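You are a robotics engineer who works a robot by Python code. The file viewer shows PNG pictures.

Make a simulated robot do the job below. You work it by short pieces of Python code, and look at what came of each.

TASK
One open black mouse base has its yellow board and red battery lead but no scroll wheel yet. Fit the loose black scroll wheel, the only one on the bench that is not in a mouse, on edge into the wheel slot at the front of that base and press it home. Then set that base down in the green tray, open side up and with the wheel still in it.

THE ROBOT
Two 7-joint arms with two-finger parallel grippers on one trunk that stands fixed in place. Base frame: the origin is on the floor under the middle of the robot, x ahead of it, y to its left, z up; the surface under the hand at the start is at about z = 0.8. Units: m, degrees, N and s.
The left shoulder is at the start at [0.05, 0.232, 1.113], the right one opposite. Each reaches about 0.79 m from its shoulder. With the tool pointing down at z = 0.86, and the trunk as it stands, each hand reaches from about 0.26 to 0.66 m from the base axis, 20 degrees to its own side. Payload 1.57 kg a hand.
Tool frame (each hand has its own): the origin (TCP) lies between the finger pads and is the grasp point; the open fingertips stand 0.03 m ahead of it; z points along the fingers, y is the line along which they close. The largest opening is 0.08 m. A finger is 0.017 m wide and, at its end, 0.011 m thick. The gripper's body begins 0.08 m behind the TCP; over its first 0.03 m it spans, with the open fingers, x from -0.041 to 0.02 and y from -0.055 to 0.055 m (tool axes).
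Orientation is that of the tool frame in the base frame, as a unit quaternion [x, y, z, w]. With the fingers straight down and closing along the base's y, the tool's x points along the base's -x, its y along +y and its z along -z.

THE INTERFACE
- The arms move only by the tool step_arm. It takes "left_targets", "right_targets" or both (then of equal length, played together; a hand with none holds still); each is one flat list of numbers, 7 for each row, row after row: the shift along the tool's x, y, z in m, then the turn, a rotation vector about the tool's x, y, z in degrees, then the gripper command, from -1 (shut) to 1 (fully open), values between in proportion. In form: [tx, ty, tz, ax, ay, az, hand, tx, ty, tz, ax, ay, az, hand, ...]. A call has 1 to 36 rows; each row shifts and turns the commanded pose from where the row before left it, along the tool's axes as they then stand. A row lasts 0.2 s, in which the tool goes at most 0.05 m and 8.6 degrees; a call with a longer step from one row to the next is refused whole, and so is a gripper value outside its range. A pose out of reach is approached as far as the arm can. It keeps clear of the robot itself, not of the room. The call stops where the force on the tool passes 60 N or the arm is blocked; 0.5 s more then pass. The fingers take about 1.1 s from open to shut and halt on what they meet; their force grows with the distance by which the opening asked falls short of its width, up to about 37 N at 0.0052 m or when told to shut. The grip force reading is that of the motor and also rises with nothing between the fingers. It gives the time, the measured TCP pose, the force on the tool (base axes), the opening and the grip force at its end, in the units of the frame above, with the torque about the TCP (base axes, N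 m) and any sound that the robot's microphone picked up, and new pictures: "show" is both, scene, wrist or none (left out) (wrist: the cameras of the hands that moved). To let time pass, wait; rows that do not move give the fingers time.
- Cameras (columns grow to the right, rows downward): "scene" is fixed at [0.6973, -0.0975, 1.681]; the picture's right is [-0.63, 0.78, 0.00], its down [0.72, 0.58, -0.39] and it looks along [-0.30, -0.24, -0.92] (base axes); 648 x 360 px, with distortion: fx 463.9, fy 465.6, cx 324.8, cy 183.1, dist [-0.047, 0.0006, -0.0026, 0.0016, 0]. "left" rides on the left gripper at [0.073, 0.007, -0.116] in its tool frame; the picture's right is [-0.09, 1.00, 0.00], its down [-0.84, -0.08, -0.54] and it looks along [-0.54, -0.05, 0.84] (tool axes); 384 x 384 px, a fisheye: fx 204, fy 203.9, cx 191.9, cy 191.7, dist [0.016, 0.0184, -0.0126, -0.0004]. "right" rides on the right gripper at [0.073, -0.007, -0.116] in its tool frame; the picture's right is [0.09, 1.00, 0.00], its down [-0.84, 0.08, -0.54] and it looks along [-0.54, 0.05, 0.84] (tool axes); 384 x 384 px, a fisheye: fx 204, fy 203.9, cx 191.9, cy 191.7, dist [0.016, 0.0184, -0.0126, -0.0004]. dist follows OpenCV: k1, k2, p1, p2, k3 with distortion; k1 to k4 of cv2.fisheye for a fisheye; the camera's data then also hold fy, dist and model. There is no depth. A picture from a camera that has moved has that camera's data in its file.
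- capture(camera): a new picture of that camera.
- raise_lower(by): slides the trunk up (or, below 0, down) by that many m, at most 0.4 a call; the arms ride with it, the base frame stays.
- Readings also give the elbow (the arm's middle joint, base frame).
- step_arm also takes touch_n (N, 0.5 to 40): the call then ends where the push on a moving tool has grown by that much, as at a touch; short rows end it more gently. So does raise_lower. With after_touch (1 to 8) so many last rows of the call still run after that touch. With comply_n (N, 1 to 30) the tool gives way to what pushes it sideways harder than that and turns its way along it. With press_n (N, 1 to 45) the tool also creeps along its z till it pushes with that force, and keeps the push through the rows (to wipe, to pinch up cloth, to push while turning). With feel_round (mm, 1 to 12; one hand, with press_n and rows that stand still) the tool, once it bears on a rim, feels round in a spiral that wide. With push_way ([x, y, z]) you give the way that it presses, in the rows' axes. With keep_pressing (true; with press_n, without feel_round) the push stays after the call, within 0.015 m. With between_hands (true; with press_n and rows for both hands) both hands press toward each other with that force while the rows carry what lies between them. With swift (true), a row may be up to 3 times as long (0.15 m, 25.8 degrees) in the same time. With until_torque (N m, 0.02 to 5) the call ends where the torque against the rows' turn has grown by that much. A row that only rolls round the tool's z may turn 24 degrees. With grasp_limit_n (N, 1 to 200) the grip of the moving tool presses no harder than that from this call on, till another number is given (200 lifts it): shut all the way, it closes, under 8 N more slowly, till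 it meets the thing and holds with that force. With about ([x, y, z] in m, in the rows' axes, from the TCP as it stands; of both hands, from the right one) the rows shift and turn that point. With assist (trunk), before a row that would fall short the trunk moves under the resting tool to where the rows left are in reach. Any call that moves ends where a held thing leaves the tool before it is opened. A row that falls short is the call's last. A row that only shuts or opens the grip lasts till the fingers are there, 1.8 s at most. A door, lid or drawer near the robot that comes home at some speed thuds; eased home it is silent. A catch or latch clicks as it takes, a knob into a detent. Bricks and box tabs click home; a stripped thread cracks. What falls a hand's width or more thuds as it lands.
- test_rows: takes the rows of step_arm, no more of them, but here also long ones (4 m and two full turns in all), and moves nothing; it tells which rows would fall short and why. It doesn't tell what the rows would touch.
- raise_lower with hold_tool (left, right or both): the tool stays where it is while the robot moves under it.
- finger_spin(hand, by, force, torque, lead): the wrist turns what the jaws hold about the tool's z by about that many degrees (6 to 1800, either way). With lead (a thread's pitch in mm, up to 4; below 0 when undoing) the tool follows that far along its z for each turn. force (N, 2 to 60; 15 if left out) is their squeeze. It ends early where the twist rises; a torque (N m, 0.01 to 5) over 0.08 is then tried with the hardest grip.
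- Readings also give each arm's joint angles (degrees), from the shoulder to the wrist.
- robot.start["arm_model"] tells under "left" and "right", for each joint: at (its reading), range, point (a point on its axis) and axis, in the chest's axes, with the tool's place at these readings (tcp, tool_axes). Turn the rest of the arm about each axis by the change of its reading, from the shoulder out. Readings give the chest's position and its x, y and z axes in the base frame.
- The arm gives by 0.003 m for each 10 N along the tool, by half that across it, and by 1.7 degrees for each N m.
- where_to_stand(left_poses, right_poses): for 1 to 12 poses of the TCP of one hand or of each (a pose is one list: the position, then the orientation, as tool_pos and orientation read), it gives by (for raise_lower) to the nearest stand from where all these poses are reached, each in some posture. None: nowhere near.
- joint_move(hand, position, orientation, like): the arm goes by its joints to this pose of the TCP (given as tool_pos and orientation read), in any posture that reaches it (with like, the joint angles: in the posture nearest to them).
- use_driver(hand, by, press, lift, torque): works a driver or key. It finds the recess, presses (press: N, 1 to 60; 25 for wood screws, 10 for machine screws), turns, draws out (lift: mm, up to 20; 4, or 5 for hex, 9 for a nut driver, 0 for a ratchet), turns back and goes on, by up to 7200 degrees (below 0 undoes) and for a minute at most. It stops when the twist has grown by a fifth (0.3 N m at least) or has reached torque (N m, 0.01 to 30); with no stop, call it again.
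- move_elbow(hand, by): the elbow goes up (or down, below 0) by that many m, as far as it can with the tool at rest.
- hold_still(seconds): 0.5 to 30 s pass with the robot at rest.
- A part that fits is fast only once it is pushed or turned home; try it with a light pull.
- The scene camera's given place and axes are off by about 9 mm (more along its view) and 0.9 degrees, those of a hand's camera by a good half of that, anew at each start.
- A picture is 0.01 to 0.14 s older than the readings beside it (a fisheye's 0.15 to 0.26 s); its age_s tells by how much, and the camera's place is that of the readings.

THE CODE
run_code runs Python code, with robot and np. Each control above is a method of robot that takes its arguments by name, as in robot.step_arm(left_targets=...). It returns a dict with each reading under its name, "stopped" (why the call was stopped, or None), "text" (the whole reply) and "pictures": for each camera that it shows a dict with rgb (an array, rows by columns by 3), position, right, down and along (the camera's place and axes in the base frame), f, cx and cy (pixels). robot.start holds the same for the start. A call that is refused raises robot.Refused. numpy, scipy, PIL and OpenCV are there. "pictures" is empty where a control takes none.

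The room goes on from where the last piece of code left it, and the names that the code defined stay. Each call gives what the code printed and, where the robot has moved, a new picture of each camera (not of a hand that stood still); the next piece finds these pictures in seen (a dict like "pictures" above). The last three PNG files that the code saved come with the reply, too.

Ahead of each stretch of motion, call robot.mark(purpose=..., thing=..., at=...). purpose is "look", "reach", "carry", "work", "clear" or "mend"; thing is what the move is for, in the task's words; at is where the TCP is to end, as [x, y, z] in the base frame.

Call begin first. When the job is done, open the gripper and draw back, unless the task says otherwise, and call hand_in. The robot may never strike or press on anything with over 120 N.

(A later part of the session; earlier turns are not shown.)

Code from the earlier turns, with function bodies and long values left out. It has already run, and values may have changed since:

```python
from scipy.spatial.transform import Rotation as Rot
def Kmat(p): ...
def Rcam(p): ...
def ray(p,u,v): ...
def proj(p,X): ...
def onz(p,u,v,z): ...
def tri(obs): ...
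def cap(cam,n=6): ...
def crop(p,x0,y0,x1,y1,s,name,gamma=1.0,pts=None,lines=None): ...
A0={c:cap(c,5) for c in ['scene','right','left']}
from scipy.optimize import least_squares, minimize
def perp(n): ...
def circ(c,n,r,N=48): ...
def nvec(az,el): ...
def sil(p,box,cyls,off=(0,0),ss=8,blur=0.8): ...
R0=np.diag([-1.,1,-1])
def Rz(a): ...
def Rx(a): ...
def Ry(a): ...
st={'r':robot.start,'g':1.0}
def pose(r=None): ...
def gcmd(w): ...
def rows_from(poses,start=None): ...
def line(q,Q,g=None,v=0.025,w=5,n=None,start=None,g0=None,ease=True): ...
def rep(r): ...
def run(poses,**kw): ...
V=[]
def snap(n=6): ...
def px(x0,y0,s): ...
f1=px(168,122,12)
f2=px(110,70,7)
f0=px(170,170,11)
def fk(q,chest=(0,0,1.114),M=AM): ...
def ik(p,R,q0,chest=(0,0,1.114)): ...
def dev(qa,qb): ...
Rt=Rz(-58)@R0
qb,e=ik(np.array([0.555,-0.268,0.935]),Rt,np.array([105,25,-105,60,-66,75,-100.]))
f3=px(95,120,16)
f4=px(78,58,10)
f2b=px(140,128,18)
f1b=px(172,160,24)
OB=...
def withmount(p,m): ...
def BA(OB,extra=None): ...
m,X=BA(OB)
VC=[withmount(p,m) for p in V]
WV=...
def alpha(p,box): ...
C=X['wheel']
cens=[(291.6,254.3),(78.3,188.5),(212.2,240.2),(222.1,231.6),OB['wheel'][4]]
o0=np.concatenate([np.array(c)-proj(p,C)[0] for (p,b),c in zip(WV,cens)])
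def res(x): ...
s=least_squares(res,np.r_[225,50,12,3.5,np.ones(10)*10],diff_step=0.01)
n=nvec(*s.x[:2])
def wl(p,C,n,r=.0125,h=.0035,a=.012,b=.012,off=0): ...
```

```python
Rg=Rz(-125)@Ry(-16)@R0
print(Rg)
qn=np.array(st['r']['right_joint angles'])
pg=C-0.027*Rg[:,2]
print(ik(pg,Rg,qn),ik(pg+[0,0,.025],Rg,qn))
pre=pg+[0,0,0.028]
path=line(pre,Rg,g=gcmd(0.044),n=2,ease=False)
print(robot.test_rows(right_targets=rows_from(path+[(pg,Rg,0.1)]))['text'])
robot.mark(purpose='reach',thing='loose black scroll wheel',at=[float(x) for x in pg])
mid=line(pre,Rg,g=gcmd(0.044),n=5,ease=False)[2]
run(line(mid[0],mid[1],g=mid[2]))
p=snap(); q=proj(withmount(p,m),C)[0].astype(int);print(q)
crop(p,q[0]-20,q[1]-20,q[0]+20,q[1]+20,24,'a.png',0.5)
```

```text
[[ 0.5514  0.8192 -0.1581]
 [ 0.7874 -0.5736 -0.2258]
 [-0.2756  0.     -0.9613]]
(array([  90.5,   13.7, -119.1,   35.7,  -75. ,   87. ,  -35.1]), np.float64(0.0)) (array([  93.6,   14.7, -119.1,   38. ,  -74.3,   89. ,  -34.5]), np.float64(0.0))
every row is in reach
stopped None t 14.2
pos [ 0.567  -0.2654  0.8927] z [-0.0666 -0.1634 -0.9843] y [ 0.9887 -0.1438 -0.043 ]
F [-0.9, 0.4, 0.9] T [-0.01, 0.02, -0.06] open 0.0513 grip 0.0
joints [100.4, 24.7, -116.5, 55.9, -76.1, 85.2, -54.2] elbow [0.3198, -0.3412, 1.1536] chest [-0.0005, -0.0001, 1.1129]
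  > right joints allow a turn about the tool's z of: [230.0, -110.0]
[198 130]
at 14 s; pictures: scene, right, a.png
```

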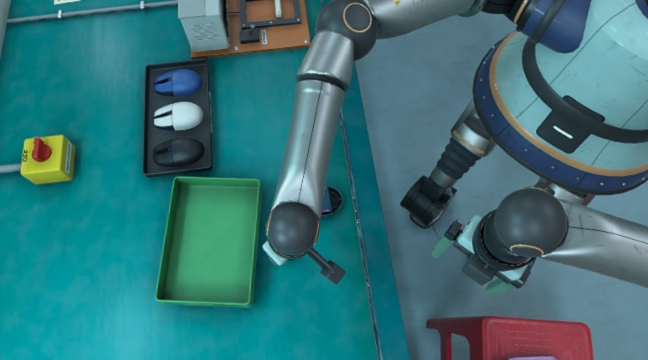

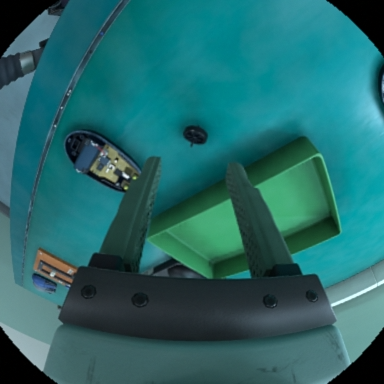

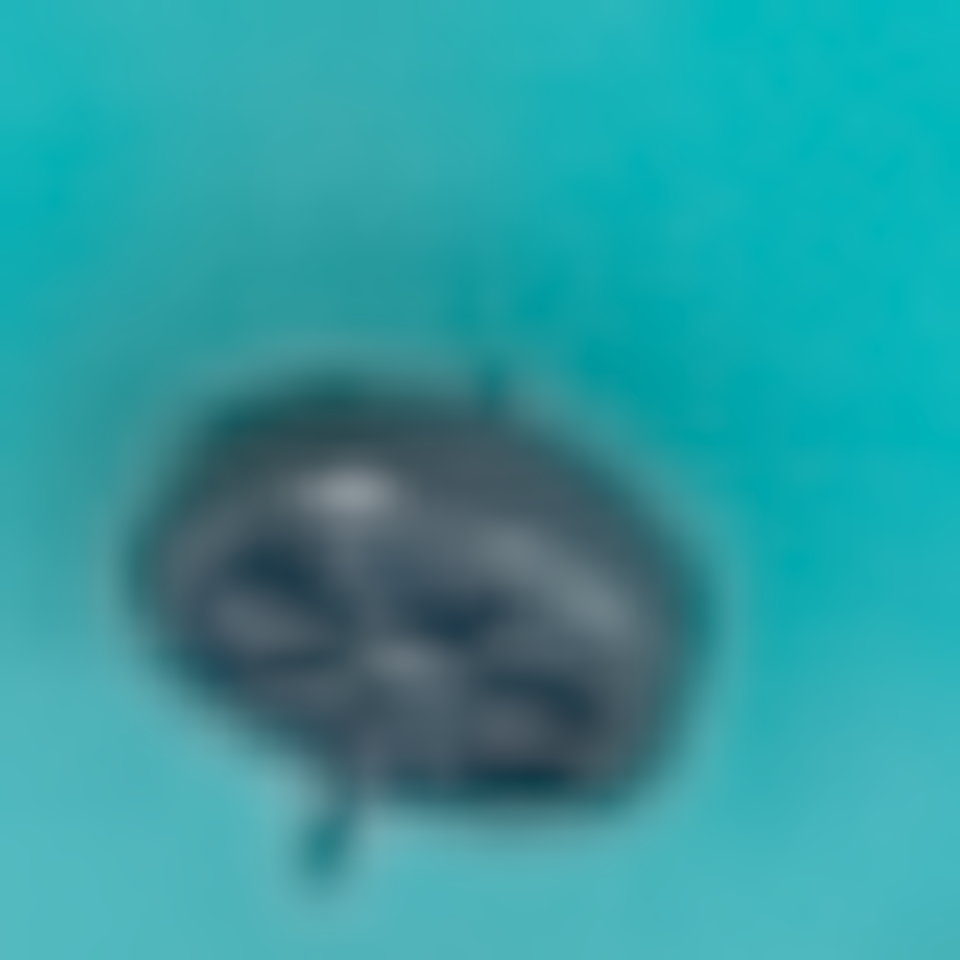

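```python
crop(V[5],60,122,150,198,12,'a.png',0.6,pts=None)
def fing(p,w,z=0.03,hw=0.0085):
    tp,TR=p['tool'];L=[]
    for sg in (-1,1):
        P=np.array([[hw,sg*w/2,-0.03],[hw,sg*w/2,z],[-hw,sg*w/2,z],[-hw,sg*w/2,-0.03]]);P=np.vstack([np.linspace(P[i],P[i+1],8) for i in range(3)])
        L.append((proj(p,tp+P@TR.T),(255,0,0)))
    return L
pc=withmount(V[5],m)
crop(V[5],125,145,265,275,7,'b.png',0.7,lines=fing(V[5],0.0513)+[(l,(255,255,0)) for l,c in fing(pc,0.0513)])
crop(A0['scene'],420,200,540,305,9,'c.png',0.8)
```

```text
at 14 s; pictures: a.png, b.png, c.png
```

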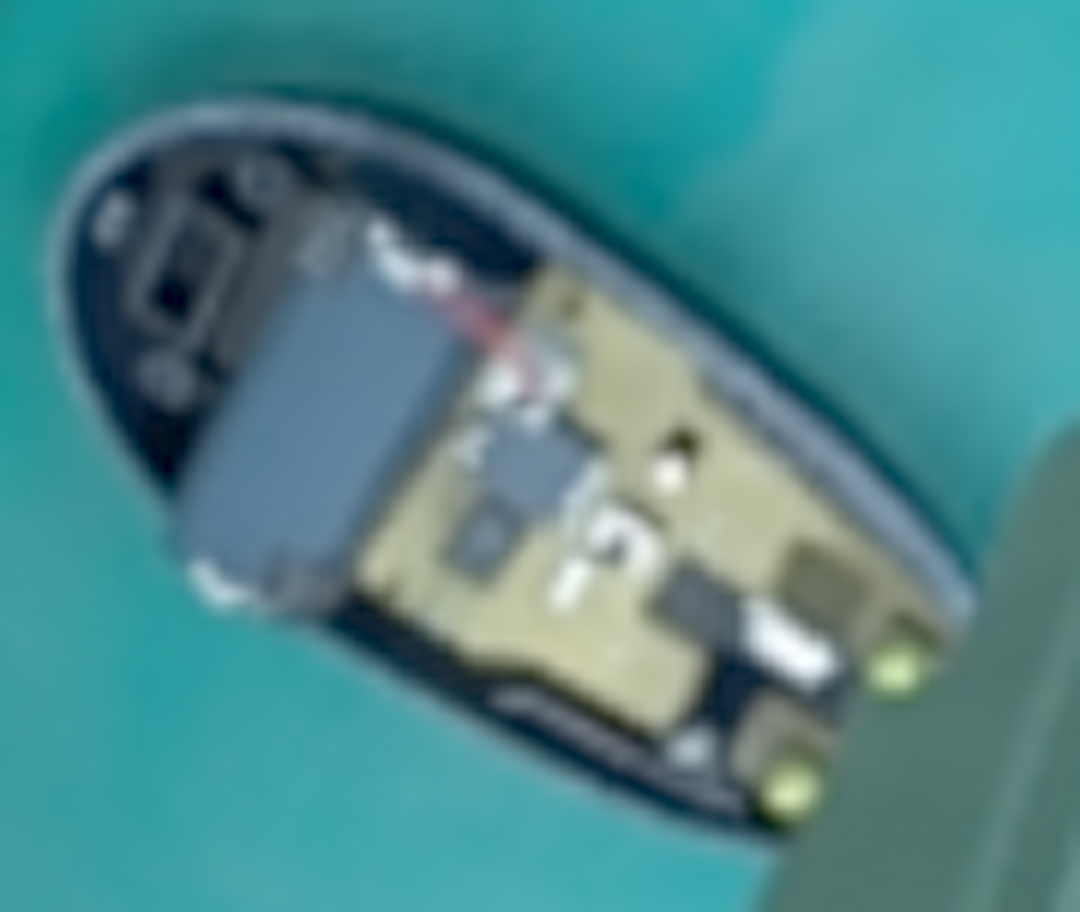

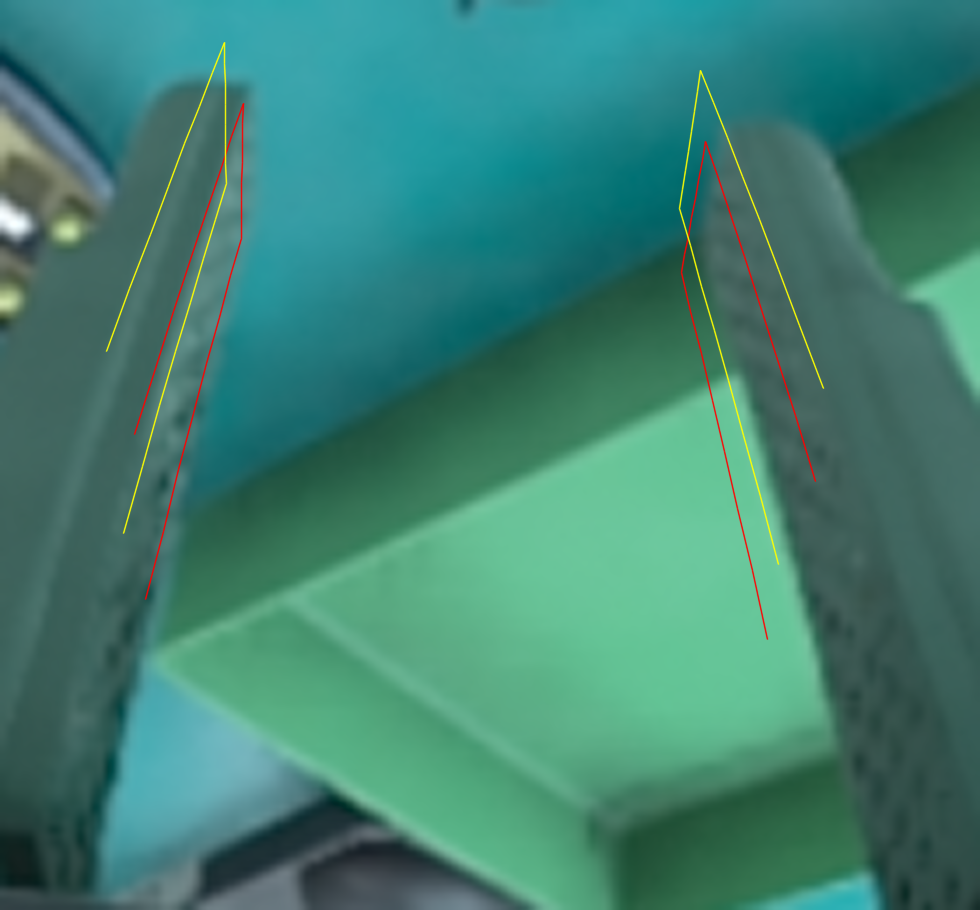

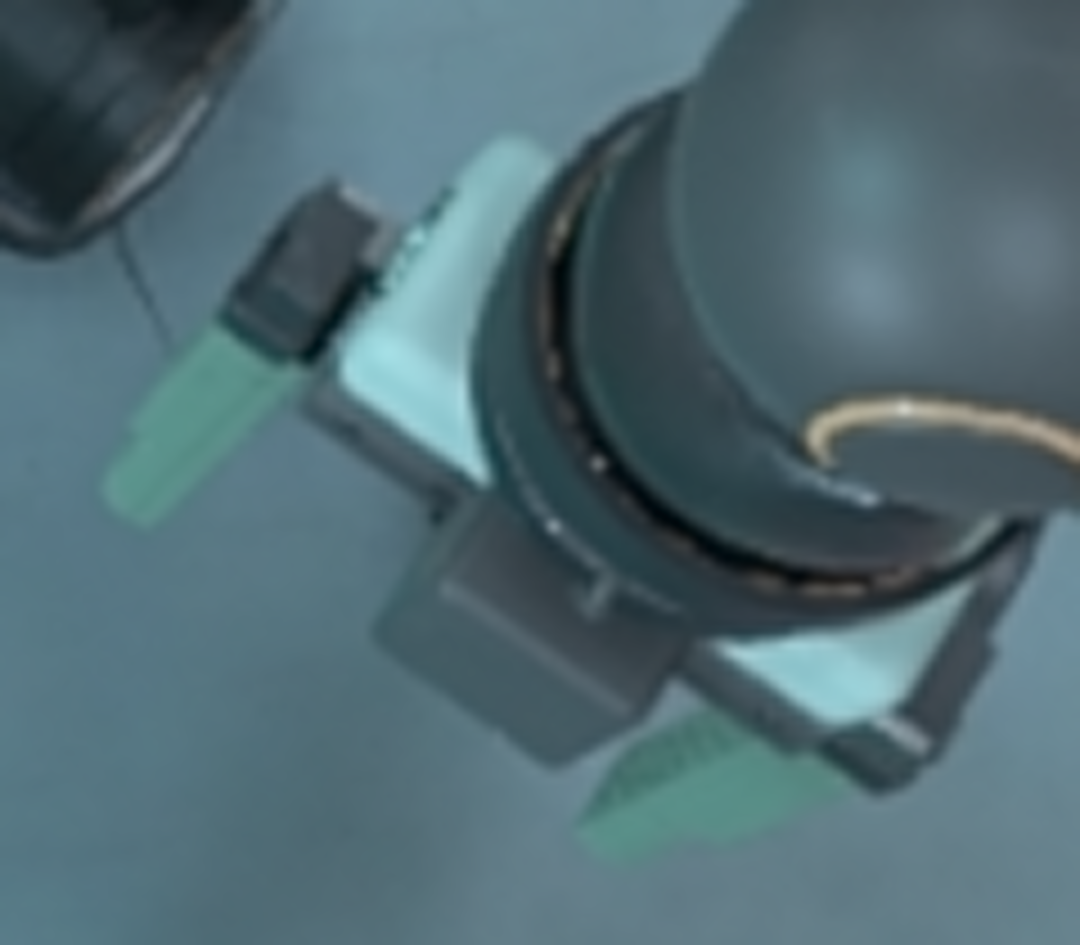

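```python
f5=px(60,122,12);fw5=px(178,110,24)
for k,uv in dict(swR=(790,790),swL=(897,669),mid=(688,747),enc=(793,650),dpi=(614,549),cap=(670,474),bR=(167,380),bL=(262,180),hole2=(569,303),slotL=(686,555),slotR=(645,600)).items(): OB[k][5]=f5(*uv)
OB['wheel'][5]=fw5(420,598)
OB['up']={5:fw5(318,872),1:px(207,217,30)(457,522),4:px(182,120,26)(300,605)}
del OB['up']
ff=px(125,145,7);fg=px(130,140,7)
FT=[((.0085,-.02565,.03),ff(252,85)),((.0085,.02565,.03),ff(722,125)),((-.0085,-.02565,.03),ff(250,220)),((-.0085,.02565,.03),ff(704,255)),
((.0085,-.04,.03),fg(86,112)),((.0085,.04,.03),fg(812,172)),((-.0085,-.04,.03),fg(92,240)),((-.0085,.04,.03),fg(790,292))]
def withpose(p,m,e):
    q=withmount(p,m);tp,TR=p['tool'];E=Rot.from_rotvec(e[3:]).as_matrix();Rc=E@Rcam(q)
    q['position']=tp+E@(q['position']-tp)+e[:3];q['right'],q['down'],q['along']=Rc.T;q['tool']=(tp+e[:3],E@TR);return q
def BA(OB,sp=0.0007,sr=0.15):
    names=list(OB);X0=np.array([tri([(V[i],*uv) for i,uv in OB[k].items()])[0] for k in names]);nv=max(max(o) for o in OB.values())+1
    ft=np.array([a for a,b in FT]);fu=np.array([b for a,b in FT])
    idx={i:[j for j,k in enumerate(names) if i in OB[k]] for i in range(nv)};uvs={i:np.array([OB[names[j]][i] for j in idx[i]]) for i in range(nv)}
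    def f(x):
        m=x[:6];E=x[6:6+6*nv].reshape(-1,6);X=x[6+6*nv:].reshape(-1,3);r=[m[:3]/0.003,m[3:]/np.radians(0.35),(E[:,:3]/sp).ravel(),(E[:,3:]/np.radians(sr)).ravel()]
        p0=withmount(V[1],m);tp,TR=p0['tool'];r.append((proj(p0,tp+ft@TR.T)-fu).ravel()/0.7)
        for i in range(nv):
            if idx[i]: r.append((proj(withpose(V[i],m,E[i]),X[idx[i]])-uvs[i]).ravel()/0.3)
        return np.concatenate(r)
    s=least_squares(f,np.r_[np.zeros(6+6*nv),X0.ravel()],x_scale=0.001,loss='soft_l1',f_scale=2)
    cov=np.linalg.inv(s.jac.T@s.jac);sd=np.sqrt(np.diag(cov));E=s.x[6:6+6*nv].reshape(-1,6)
    print('mount',s.x[:3],np.degrees(s.x[3:6]),'sd',sd[:3],np.degrees(sd[3:6]),'rms',np.sqrt(np.mean(s.fun[6+6*nv+2*len(FT):]**2))*.3)
    print('ft',s.fun[6+6*nv:6+6*nv+2*len(FT)]*.7);print(np.c_[E[:,:3]*1e3,np.degrees(E[:,3:])].round(2))
    return s.x[:6],E,dict(zip(names,s.x[6+6*nv:].reshape(-1,3)))
m,E,X=BA(OB)
for k in X: print(k,X[k])
VC=[withpose(p,m,e) for p,e in zip(V,E)]
WV=[(A0['scene'],(280,243,304,267)),(A0['left'],(68,178,90,200)),(VC[0],(202,230,224,252)),(VC[1],(209,219,235,245)),(VC[4],(184,122,216,154)),(VC[5],(176,116,214,154))]
C=X['wheel'];cens=[(291.6,254.3),(78.3,188.5),(212.2,240.2),(222.1,231.6),OB['wheel'][4],OB['wheel'][5]]
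o0=np.concatenate([np.array(c)-proj(p,C)[0] for (p,b),c in zip(WV,cens)])
s=least_squares(res,np.r_[225,50,12,3.5,np.ones(12)*10],diff_step=0.01); print(s.x,s.cost)
n=nvec(*s.x[:2])
crop(VC[5],178,115,218,155,24,'a.png',0.5,lines=wl(VC[5],C,n,r=.0115,h=.003,a=.015,b=.014))
crop(VC[4],182,120,218,156,26,'b.png',0.5,lines=wl(VC[4],C,n,r=.0115,h=.003,a=.015,b=.014))
crop(VC[1],207,217,237,247,30,'c.png',0.5,lines=wl(VC[1],C,n,r=.0115,h=.003,a=.015,b=.014))
```

```text
mount [-0.0018  0.0001  0.0042] [-0.2453 -0.5577  0.1426] sd [0.0007 0.0006 0.0009] [0.2228 0.2189 0.1937] rms 0.19619785969233158
ft [ 0.3272 -0.3154  0.3359 -0.5168  0.2607 -0.0115 -0.7869 -0.1059  0.4407
 -0.2991  0.2122 -0.3957  0.1569  0.9203 -1.119   1.0524]
[[ 0.24 -0.09  0.16 -0.01 -0.07 -0.05]
 [-0.23  0.93 -0.12  0.09 -0.    0.  ]
 [ 0.26 -0.88  0.41 -0.03  0.    0.03]
 [ 0.01 -0.81 -0.12 -0.01 -0.01  0.06]
 [-0.91  0.14  0.24 -0.    0.04 -0.23]
 [ 0.52  0.7  -0.61  0.02  0.    0.15]]
swR [ 0.477  -0.3343  0.8095]
swL [ 0.4929 -0.3187  0.8093]
mid [ 0.4668 -0.3287  0.8085]
enc [ 0.4867 -0.309   0.8172]
dpi [ 0.4666 -0.3035  0.8083]
cap [ 0.4756 -0.2938  0.8091]
bR [ 0.4199 -0.2811  0.8059]
bL [ 0.44   -0.2612  0.8055]
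hole [ 0.4371 -0.3088  0.8044]
hole2 [ 0.4675 -0.2784  0.8036]
tab [ 0.4909 -0.332   0.8083]
slotR [ 0.4643 -0.3144  0.8035]
slotL [ 0.4714 -0.3075  0.8037]
wheel [ 0.5662 -0.2667  0.8079]
[233.0587  61.6304  12.1739   2.32    10.131   10.1492  10.1241   9.9213
   9.9268   9.8221  10.017    9.7906   9.7368   9.3331   9.7541   9.8411] 21.270205
at 14 s; pictures: a.png, b.png, c.png
```

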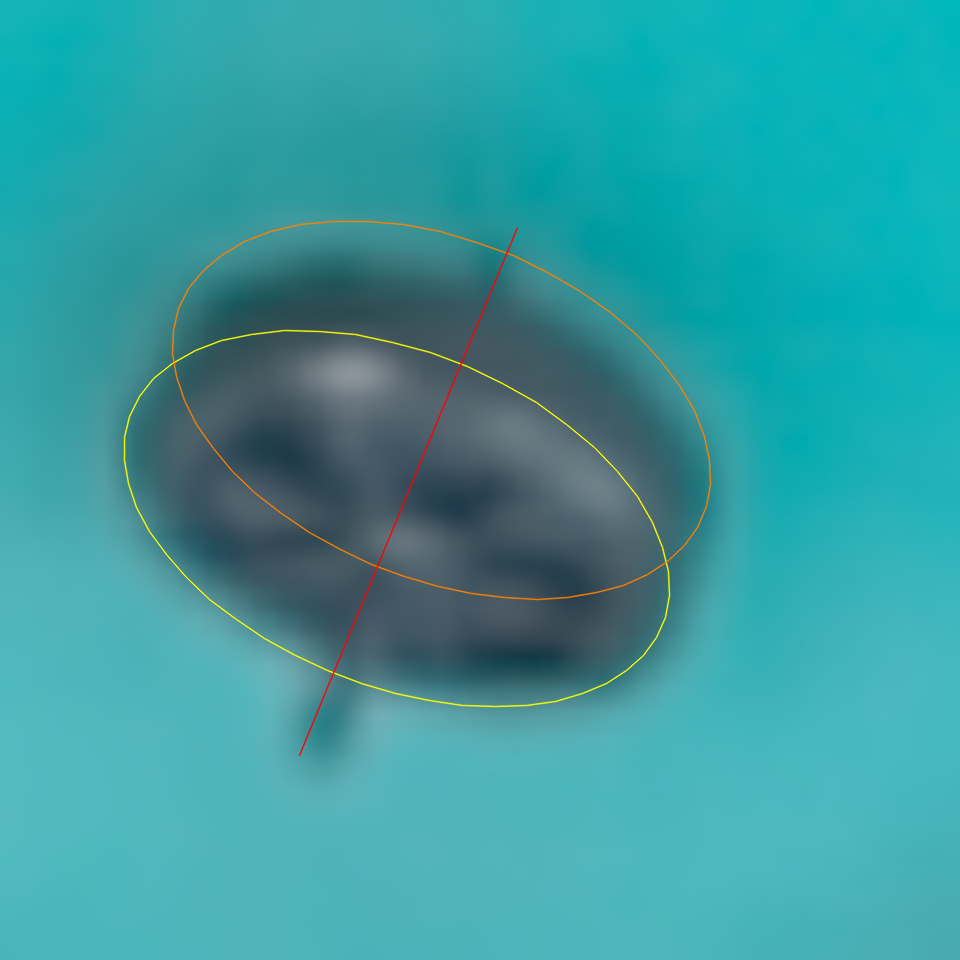

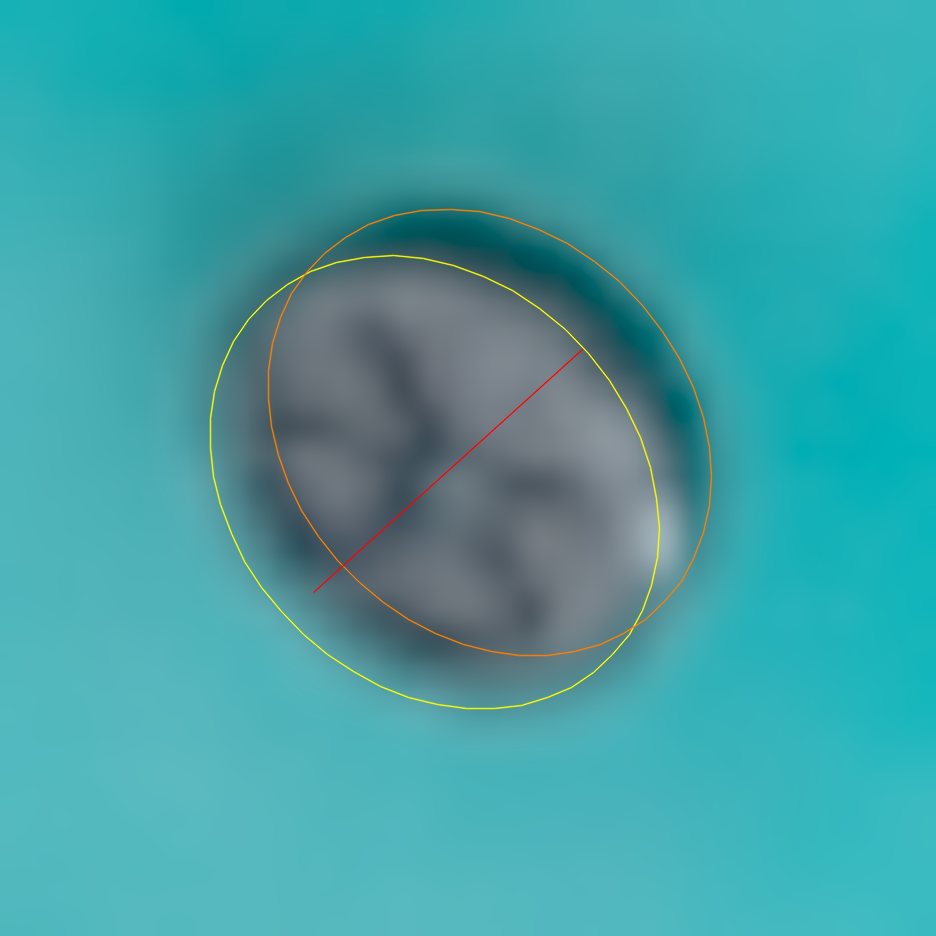

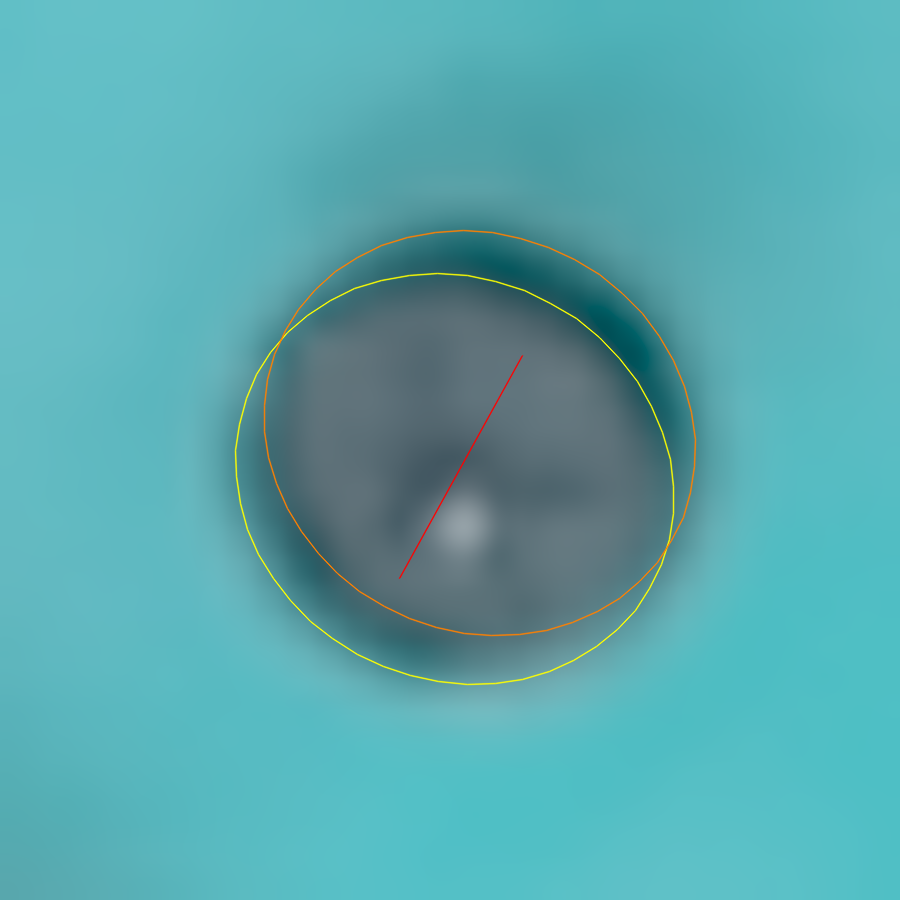

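```python
Rg=Rz(-129)@Ry(-17)@R0
wt=np.array([-0.002,0,0.026])
pg=C-Rg@wt; print(pg,ik(pg,Rg,np.array(st['r']['right_joint angles'])))
robot.mark(purpose='reach',thing='loose black scroll wheel',at=[float(x) for x in pg])
run(line(pg+[0,0,0.016],Rg,g=gcmd(0.040),w=4))
p=snap(8); pc=withmount(p,m); q=proj(pc,C)[0].astype(int);print(q)
crop(pc,155,125,235,195,13,'a.png',0.5,lines=wl(pc,C,n,r=.0115,h=.003,a=.015,b=.014)+fing(pc,p['open']))
crop(pc,172,132,218,178,21,'b.png',0.6)
```

```text
[ 0.5722 -0.2593  0.8322] (array([  89.5,   12.2, -118.8,   32.9,  -74.7,   88.7,  -32.2]), np.float64(0.0))
stopped None t 16.2
pos [ 0.5722 -0.2593  0.846 ] z [-0.1742 -0.2235 -0.959 ] y [ 0.7777 -0.6286  0.0053]
F [0.4, 0.2, 0.0] T [-0.03, 0.02, 0.0] open 0.0412 grip 0.1
joints [91.8, 13.6, -118.7, 36.1, -74.5, 89.2, -31.0] elbow [0.3411, -0.2824, 1.1105] chest [-0.0006, -0.0002, 1.1129]
  > right joints allow a turn about the tool's z of: [200.0, -140.0]
[190 163]
at 16 s; pictures: scene, right, a.png, b.png
```

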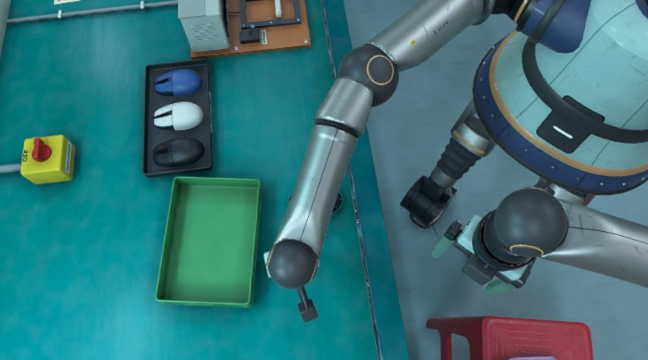

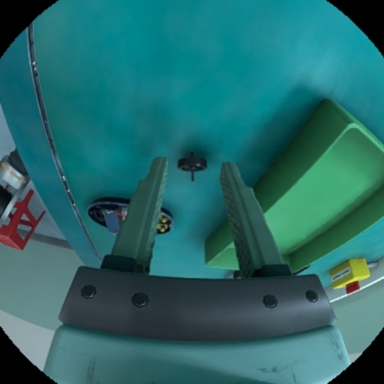

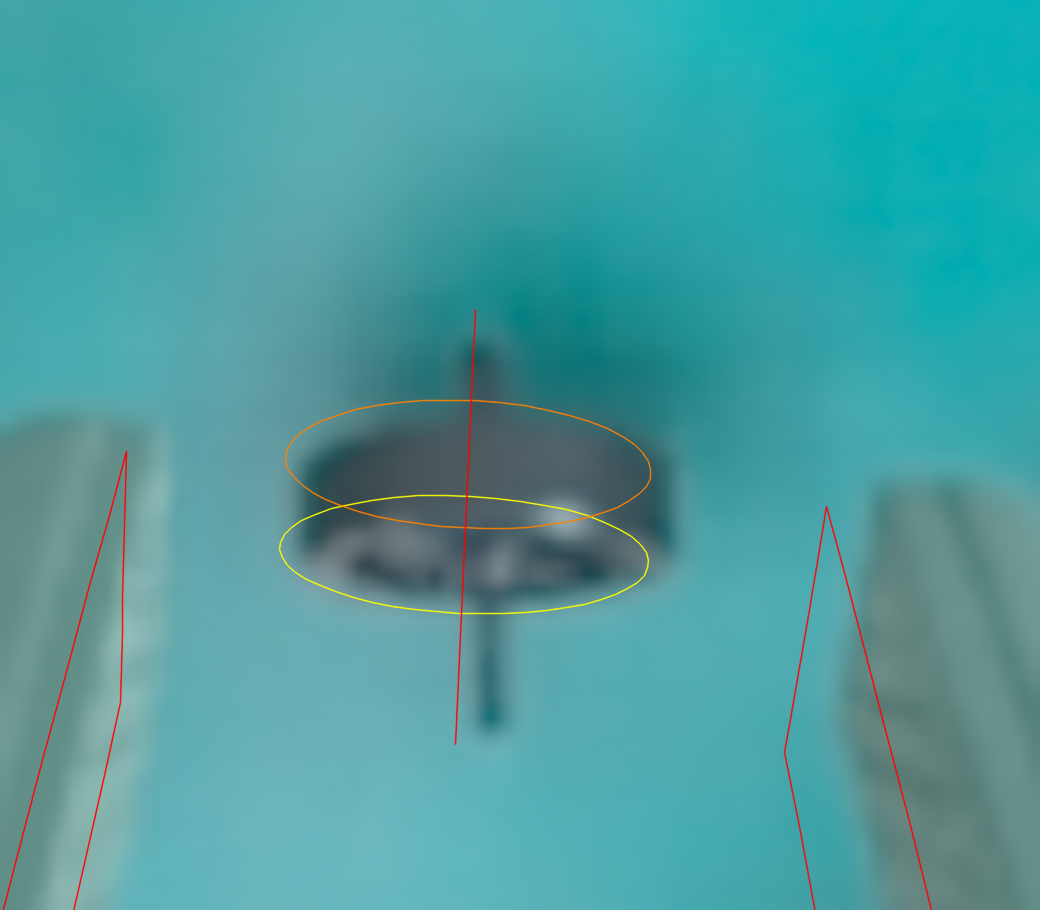

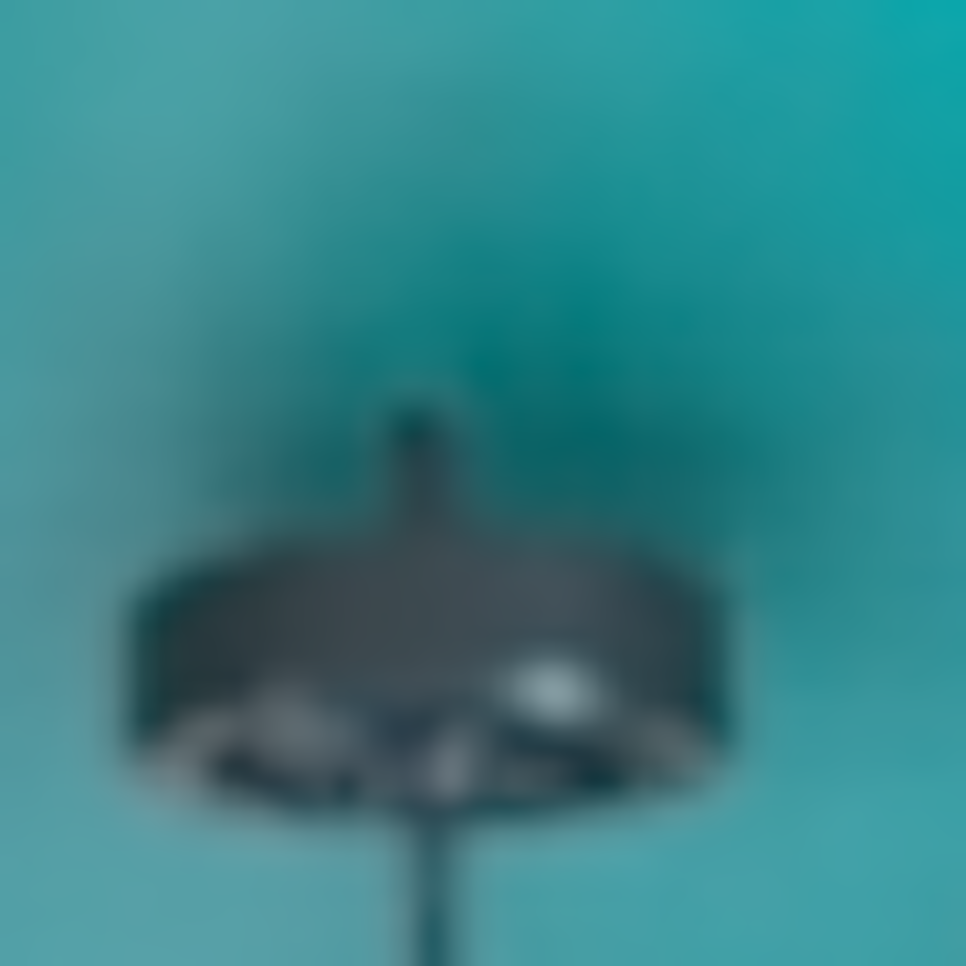

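```python
r=robot.capture(camera='right'); print(r['text'])
for p in V:
    tp,TR=p['tool']; print(TR.T@(p['position']-tp), Rot.from_matrix(TR.T@Rcam(p)).as_rotvec(degrees=True))
print(m)
```

```text
taken
[ 0.0735 -0.0091 -0.1152] [-26.7594 -24.0709  82.2456]
[ 0.0731 -0.0085 -0.1151] [-26.5953 -24.2016  82.1779]
[ 0.0723 -0.0063 -0.1156] [-26.728  -24.2988  82.2536]
[ 0.0729 -0.0062 -0.1151] [-26.5418 -24.2937  82.0786]
[ 0.0728 -0.0067 -0.1135] [-26.6452 -24.0617  82.019 ]
[ 0.0732 -0.0066 -0.1129] [-26.6558 -24.1841  82.327 ]
[ 0.0755 -0.0061 -0.115 ] [-26.6731 -24.2737  82.1852]
[-0.0018  0.0001  0.0042 -0.0043 -0.0097  0.0025]
at 16 s; pictures: none, as the robot has not moved
```

```python
cpos=np.array([0.073,-0.007,-0.1157]);cR=Rot.from_matrix([p['tool'][1].T@Rcam(p) for p in V]).mean().as_matrix()
def fixview(p):
    if p.get('fixed'): return p
    tp,TR=p['tool'];R2=Rcam(p)@cR.T;R=Rot.from_matrix([TR,R2]).mean().as_matrix()
    t=(tp+p['position']-R@cpos)/2
    p['tool']=(t,R);p['position']=t+R@cpos;p['right'],p['down'],p['along']=(R@cR).T;p['fixed']=True;return p
for p in V: fixview(p)
def snap(n=6):
    p=cap('right',n); p['tool']=pose(); p['open']=st['r']['right_opening']; V.append(fixview(p)); return p
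f6=px(155,125,13)
OB['wheel'][6]=f6(487,508)
OB['up']={5:fw5(320,872),6:f6(491,727),4:px(182,120,26)(325,590)}
OB['dn']={5:fw5(492,378),6:f6(480,346)}
crop(V[6],80,185,190,245,10,'a.png',0.6)
m,E,X=BA(OB,sp=0.0006,sr=0.08)
for k in X: print(k,X[k])
VC=[withpose(p,m,e) for p,e in zip(V,E)]
d=X['up']-X['dn'];print(np.linalg.norm(d),np.degrees(np.arctan2(d[1],d[0]))%360,np.degrees(np.arcsin(d[2]/np.linalg.norm(d))))
tp,TR=VC[6]['tool'];print('wheel in tool',TR.T@(X['wheel']-tp),TR.T@d/np.linalg.norm(d))
crop(VC[6],155,125,235,195,13,'b.png',0.5,lines=wl(VC[6],X['wheel'],d/np.linalg.norm(d),r=.0115,h=.003,a=.0145,b=.012)+fing(VC[6],V[6]['open']))
```

```text
mount [-0.002  -0.002   0.0048] [-0.4486 -0.4078  0.1098] sd [0.0006 0.0006 0.0009] [0.2141 0.1683 0.1716] rms 0.1920257194746947
ft [ 0.1966 -0.2946  0.2633 -0.5765  0.1186  0.0583 -0.863  -0.1366  0.2661
 -0.2568  0.1268 -0.479  -0.0279  1.0163 -1.2026  0.9929]
[[ 0.22 -0.21  0.15 -0.01 -0.03 -0.03]
 [-1.03  1.05 -0.24  0.03  0.02  0.  ]
 [ 0.74 -0.62  0.72 -0.01 -0.01  0.  ]
 [ 0.16 -0.68 -0.01 -0.   -0.    0.02]
 [-0.83  0.37  0.01  0.02  0.01 -0.1 ]
 [ 0.83  0.23 -0.82 -0.    0.    0.1 ]
 [-0.23 -0.03  0.16 -0.    0.   -0.  ]]
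swR [ 0.4757 -0.3346  0.8093]
swL [ 0.4916 -0.3191  0.809 ]
mid [ 0.4655 -0.3291  0.8082]
enc [ 0.4854 -0.3095  0.817 ]
dpi [ 0.4652 -0.3039  0.808 ]
cap [ 0.4743 -0.2942  0.8089]
bR [ 0.4187 -0.2816  0.8058]
bL [ 0.4387 -0.2616  0.8053]
hole [ 0.4358 -0.3092  0.8042]
hole2 [ 0.4662 -0.2788  0.8034]
tab [ 0.4895 -0.3324  0.808 ]
slotR [ 0.463  -0.3148  0.8033]
slotL [ 0.4701 -0.3078  0.8035]
wheel [ 0.5649 -0.2672  0.8074]
up [ 0.5614 -0.2731  0.8198]
dn [ 0.5681 -0.2615  0.7991]
0.02464539987210033 240.0861418604265 56.95692510480903
wheel in tool [-0.0003 -0.0011  0.0399] [-0.7541  0.09   -0.6505]
at 16 s; pictures: a.png, b.png
```

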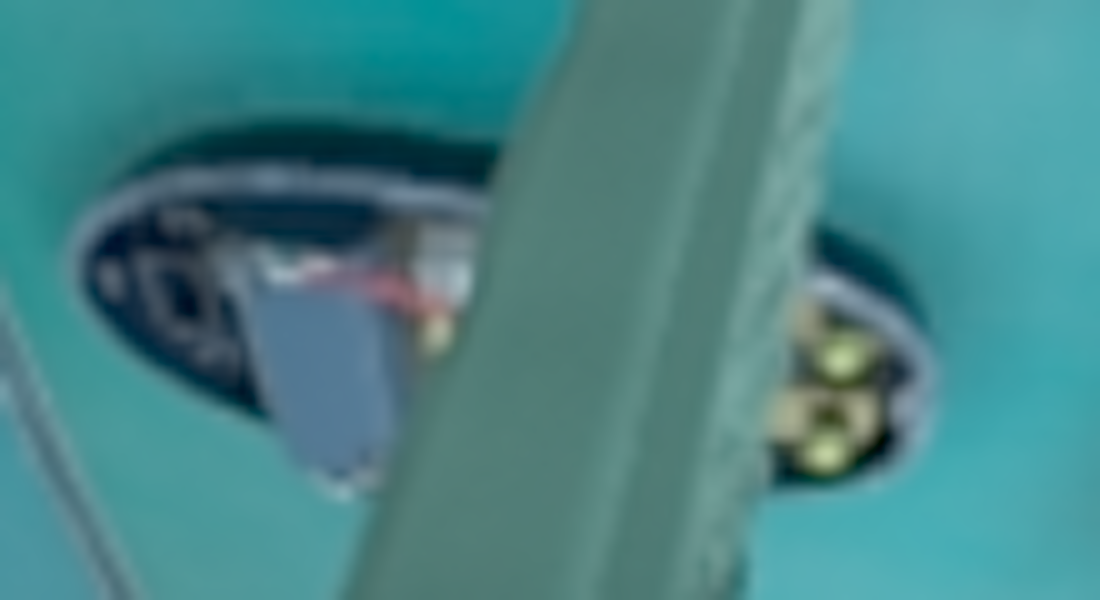

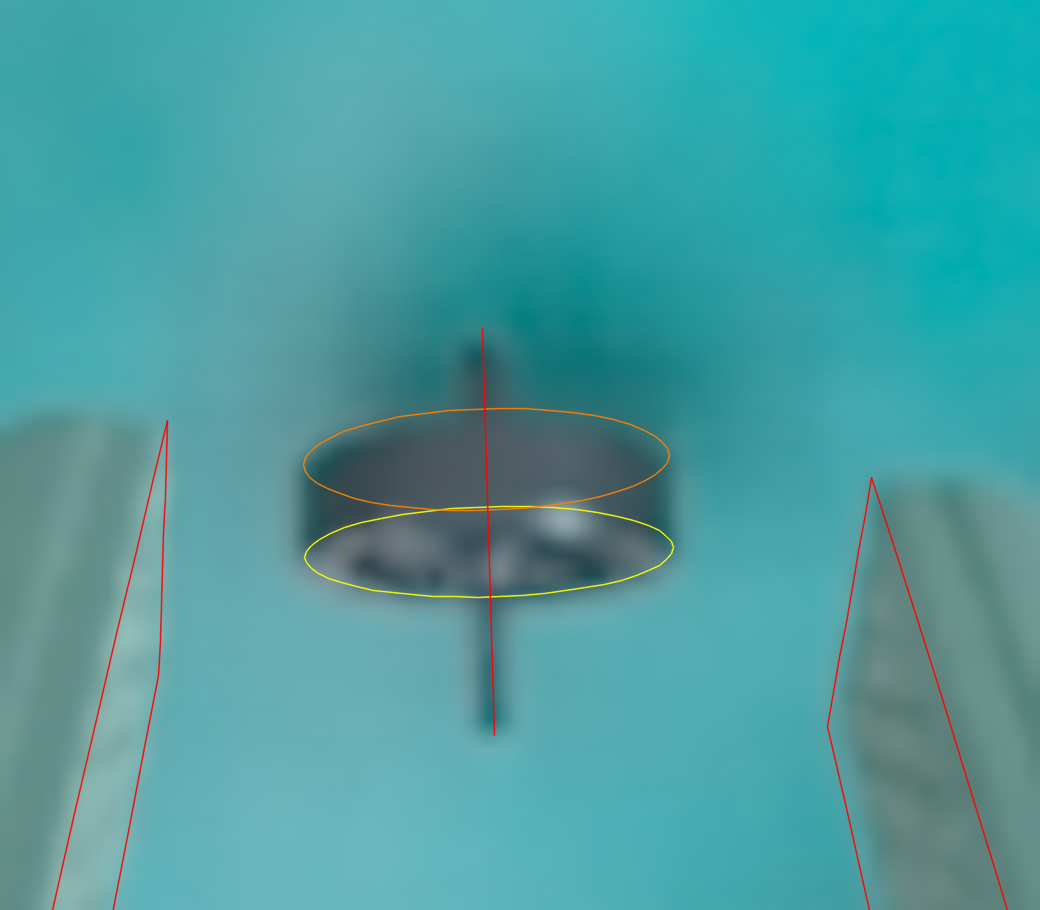

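```python
def run(poses,start=None,**kw):
    r=robot.step_arm(right_targets=rows_from(poses,start),**kw); st['r']=r; st['g']=poses[-1][2]; rep(r); return r
C=X['wheel'];Rg=Rz(-120.5)@Ry(-17.5)@R0
wt=np.array([-0.002,0,0.026]);pg=C-Rg@wt
S0=VC[6]['tool']
robot.mark(purpose='reach',thing='loose black scroll wheel',at=[float(x) for x in pg])
r=run(line(pg,Rg,n=5,start=S0),start=S0,touch_n=4)
p=snap(6);pc=withmount(p,m);n=d/np.linalg.norm(d)
print(pg,p['tool'][0])
tp,TR=pc['tool']
crop(pc,155,140,235,210,13,'b.png',0.5,lines=wl(pc,tp+TR@wt,n,r=.0115,h=.003,a=.0145,b=.011)+fing(pc,p['open']))
```

```text
stopped None t 17.6
pos [ 0.5681 -0.2576  0.8329] z [-0.1558 -0.2614 -0.9526] y [ 0.8598 -0.5106 -0.0005]
F [0.2, -0.5, 0.1] T [0.0, 0.03, 0.01] open 0.0412 grip 0.1
joints [91.4, 14.5, -119.6, 40.5, -76.7, 86.9, -35.5] elbow [0.3405, -0.2908, 1.1128] chest [-0.0005, -0.0001, 1.1129]
  > right joints allow a turn about the tool's z of: [210.0, -130.0]
[ 0.5699 -0.2588  0.8316] [ 0.5685 -0.2581  0.8322]
at 18 s; pictures: scene, right, b.png
```

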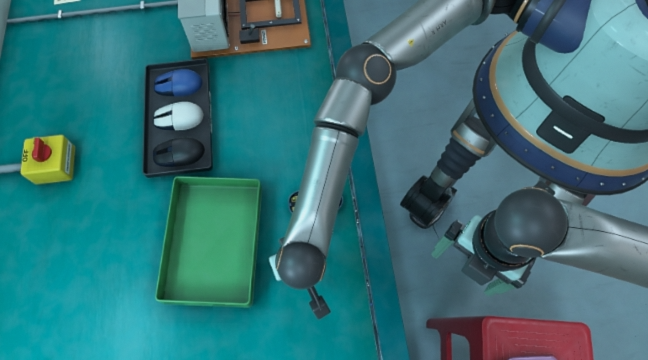

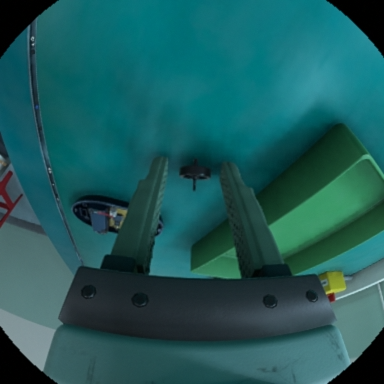

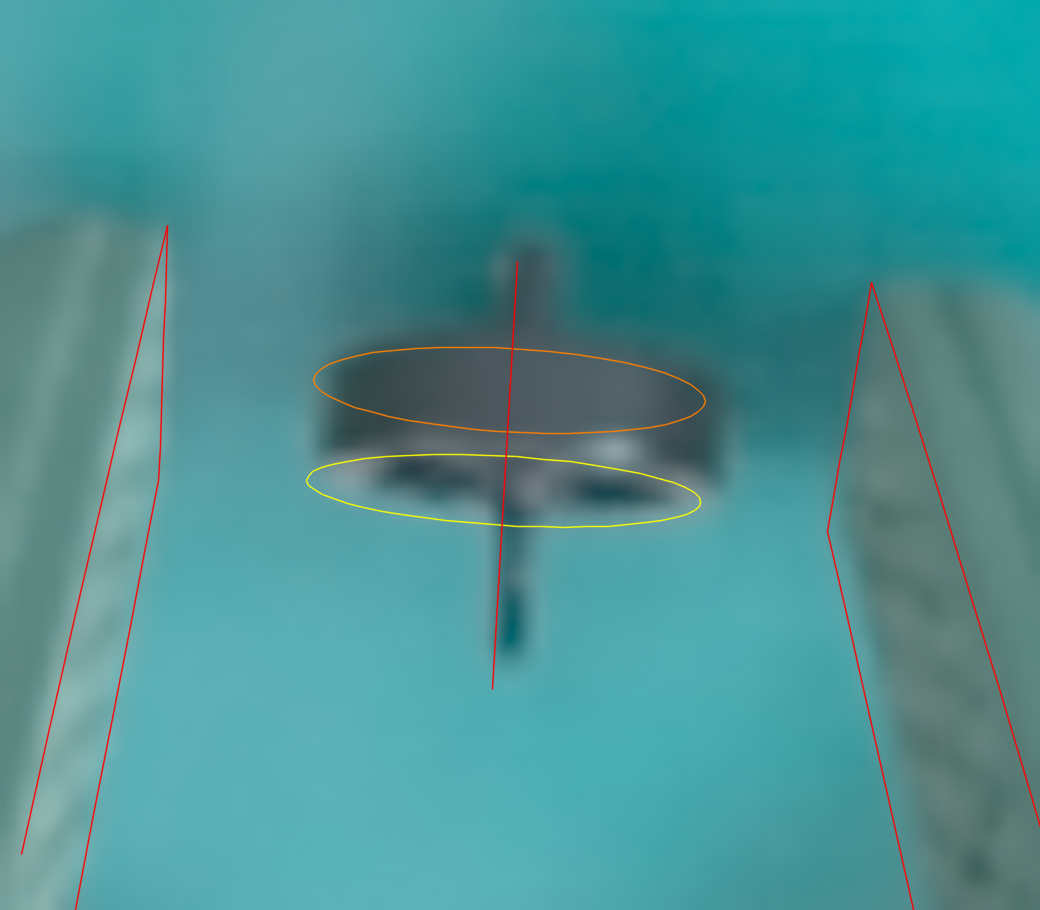

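```python
def raw(rows,**kw):
    r=robot.step_arm(right_targets=[float(x) for x in np.ravel(rows)],**kw); st['r']=r; st['g']=float(np.ravel(rows)[-1]); rep(r); return r
dz=TR.T@np.array([0,0,-0.0008])
r=raw([[*dz,0,0,0,gcmd(0.032)],[0,0,0,0,0,0,-1],[0,0,0,0,0,0,-1]],grasp_limit_n=16)
p=snap(6);pc=withmount(p,m);tp,TR=pc['tool']
crop(pc,160,145,230,205,15,'b.png',0.5,lines=wl(pc,tp+TR@wt,n,r=.0115,h=.003,a=.0145,b=.011)+fing(pc,p['open']))
```

```text
stopped None t 19.4
pos [ 0.5681 -0.2581  0.8304] z [-0.1558 -0.2614 -0.9526] y [ 0.8598 -0.5106 -0.0005]
F [-0.5, 0.6, -0.5] T [0.01, -0.03, -0.06] open 0.0239 grip 13.6
joints [91.3, 14.5, -119.6, 40.3, -76.7, 86.8, -35.5] elbow [0.3397, -0.2902, 1.1057] chest [-0.0006, -0.0002, 1.1129]
  > right joints allow a turn about the tool's z of: [210.0, -130.0]
at 19 s; pictures: scene, right, b.png
```

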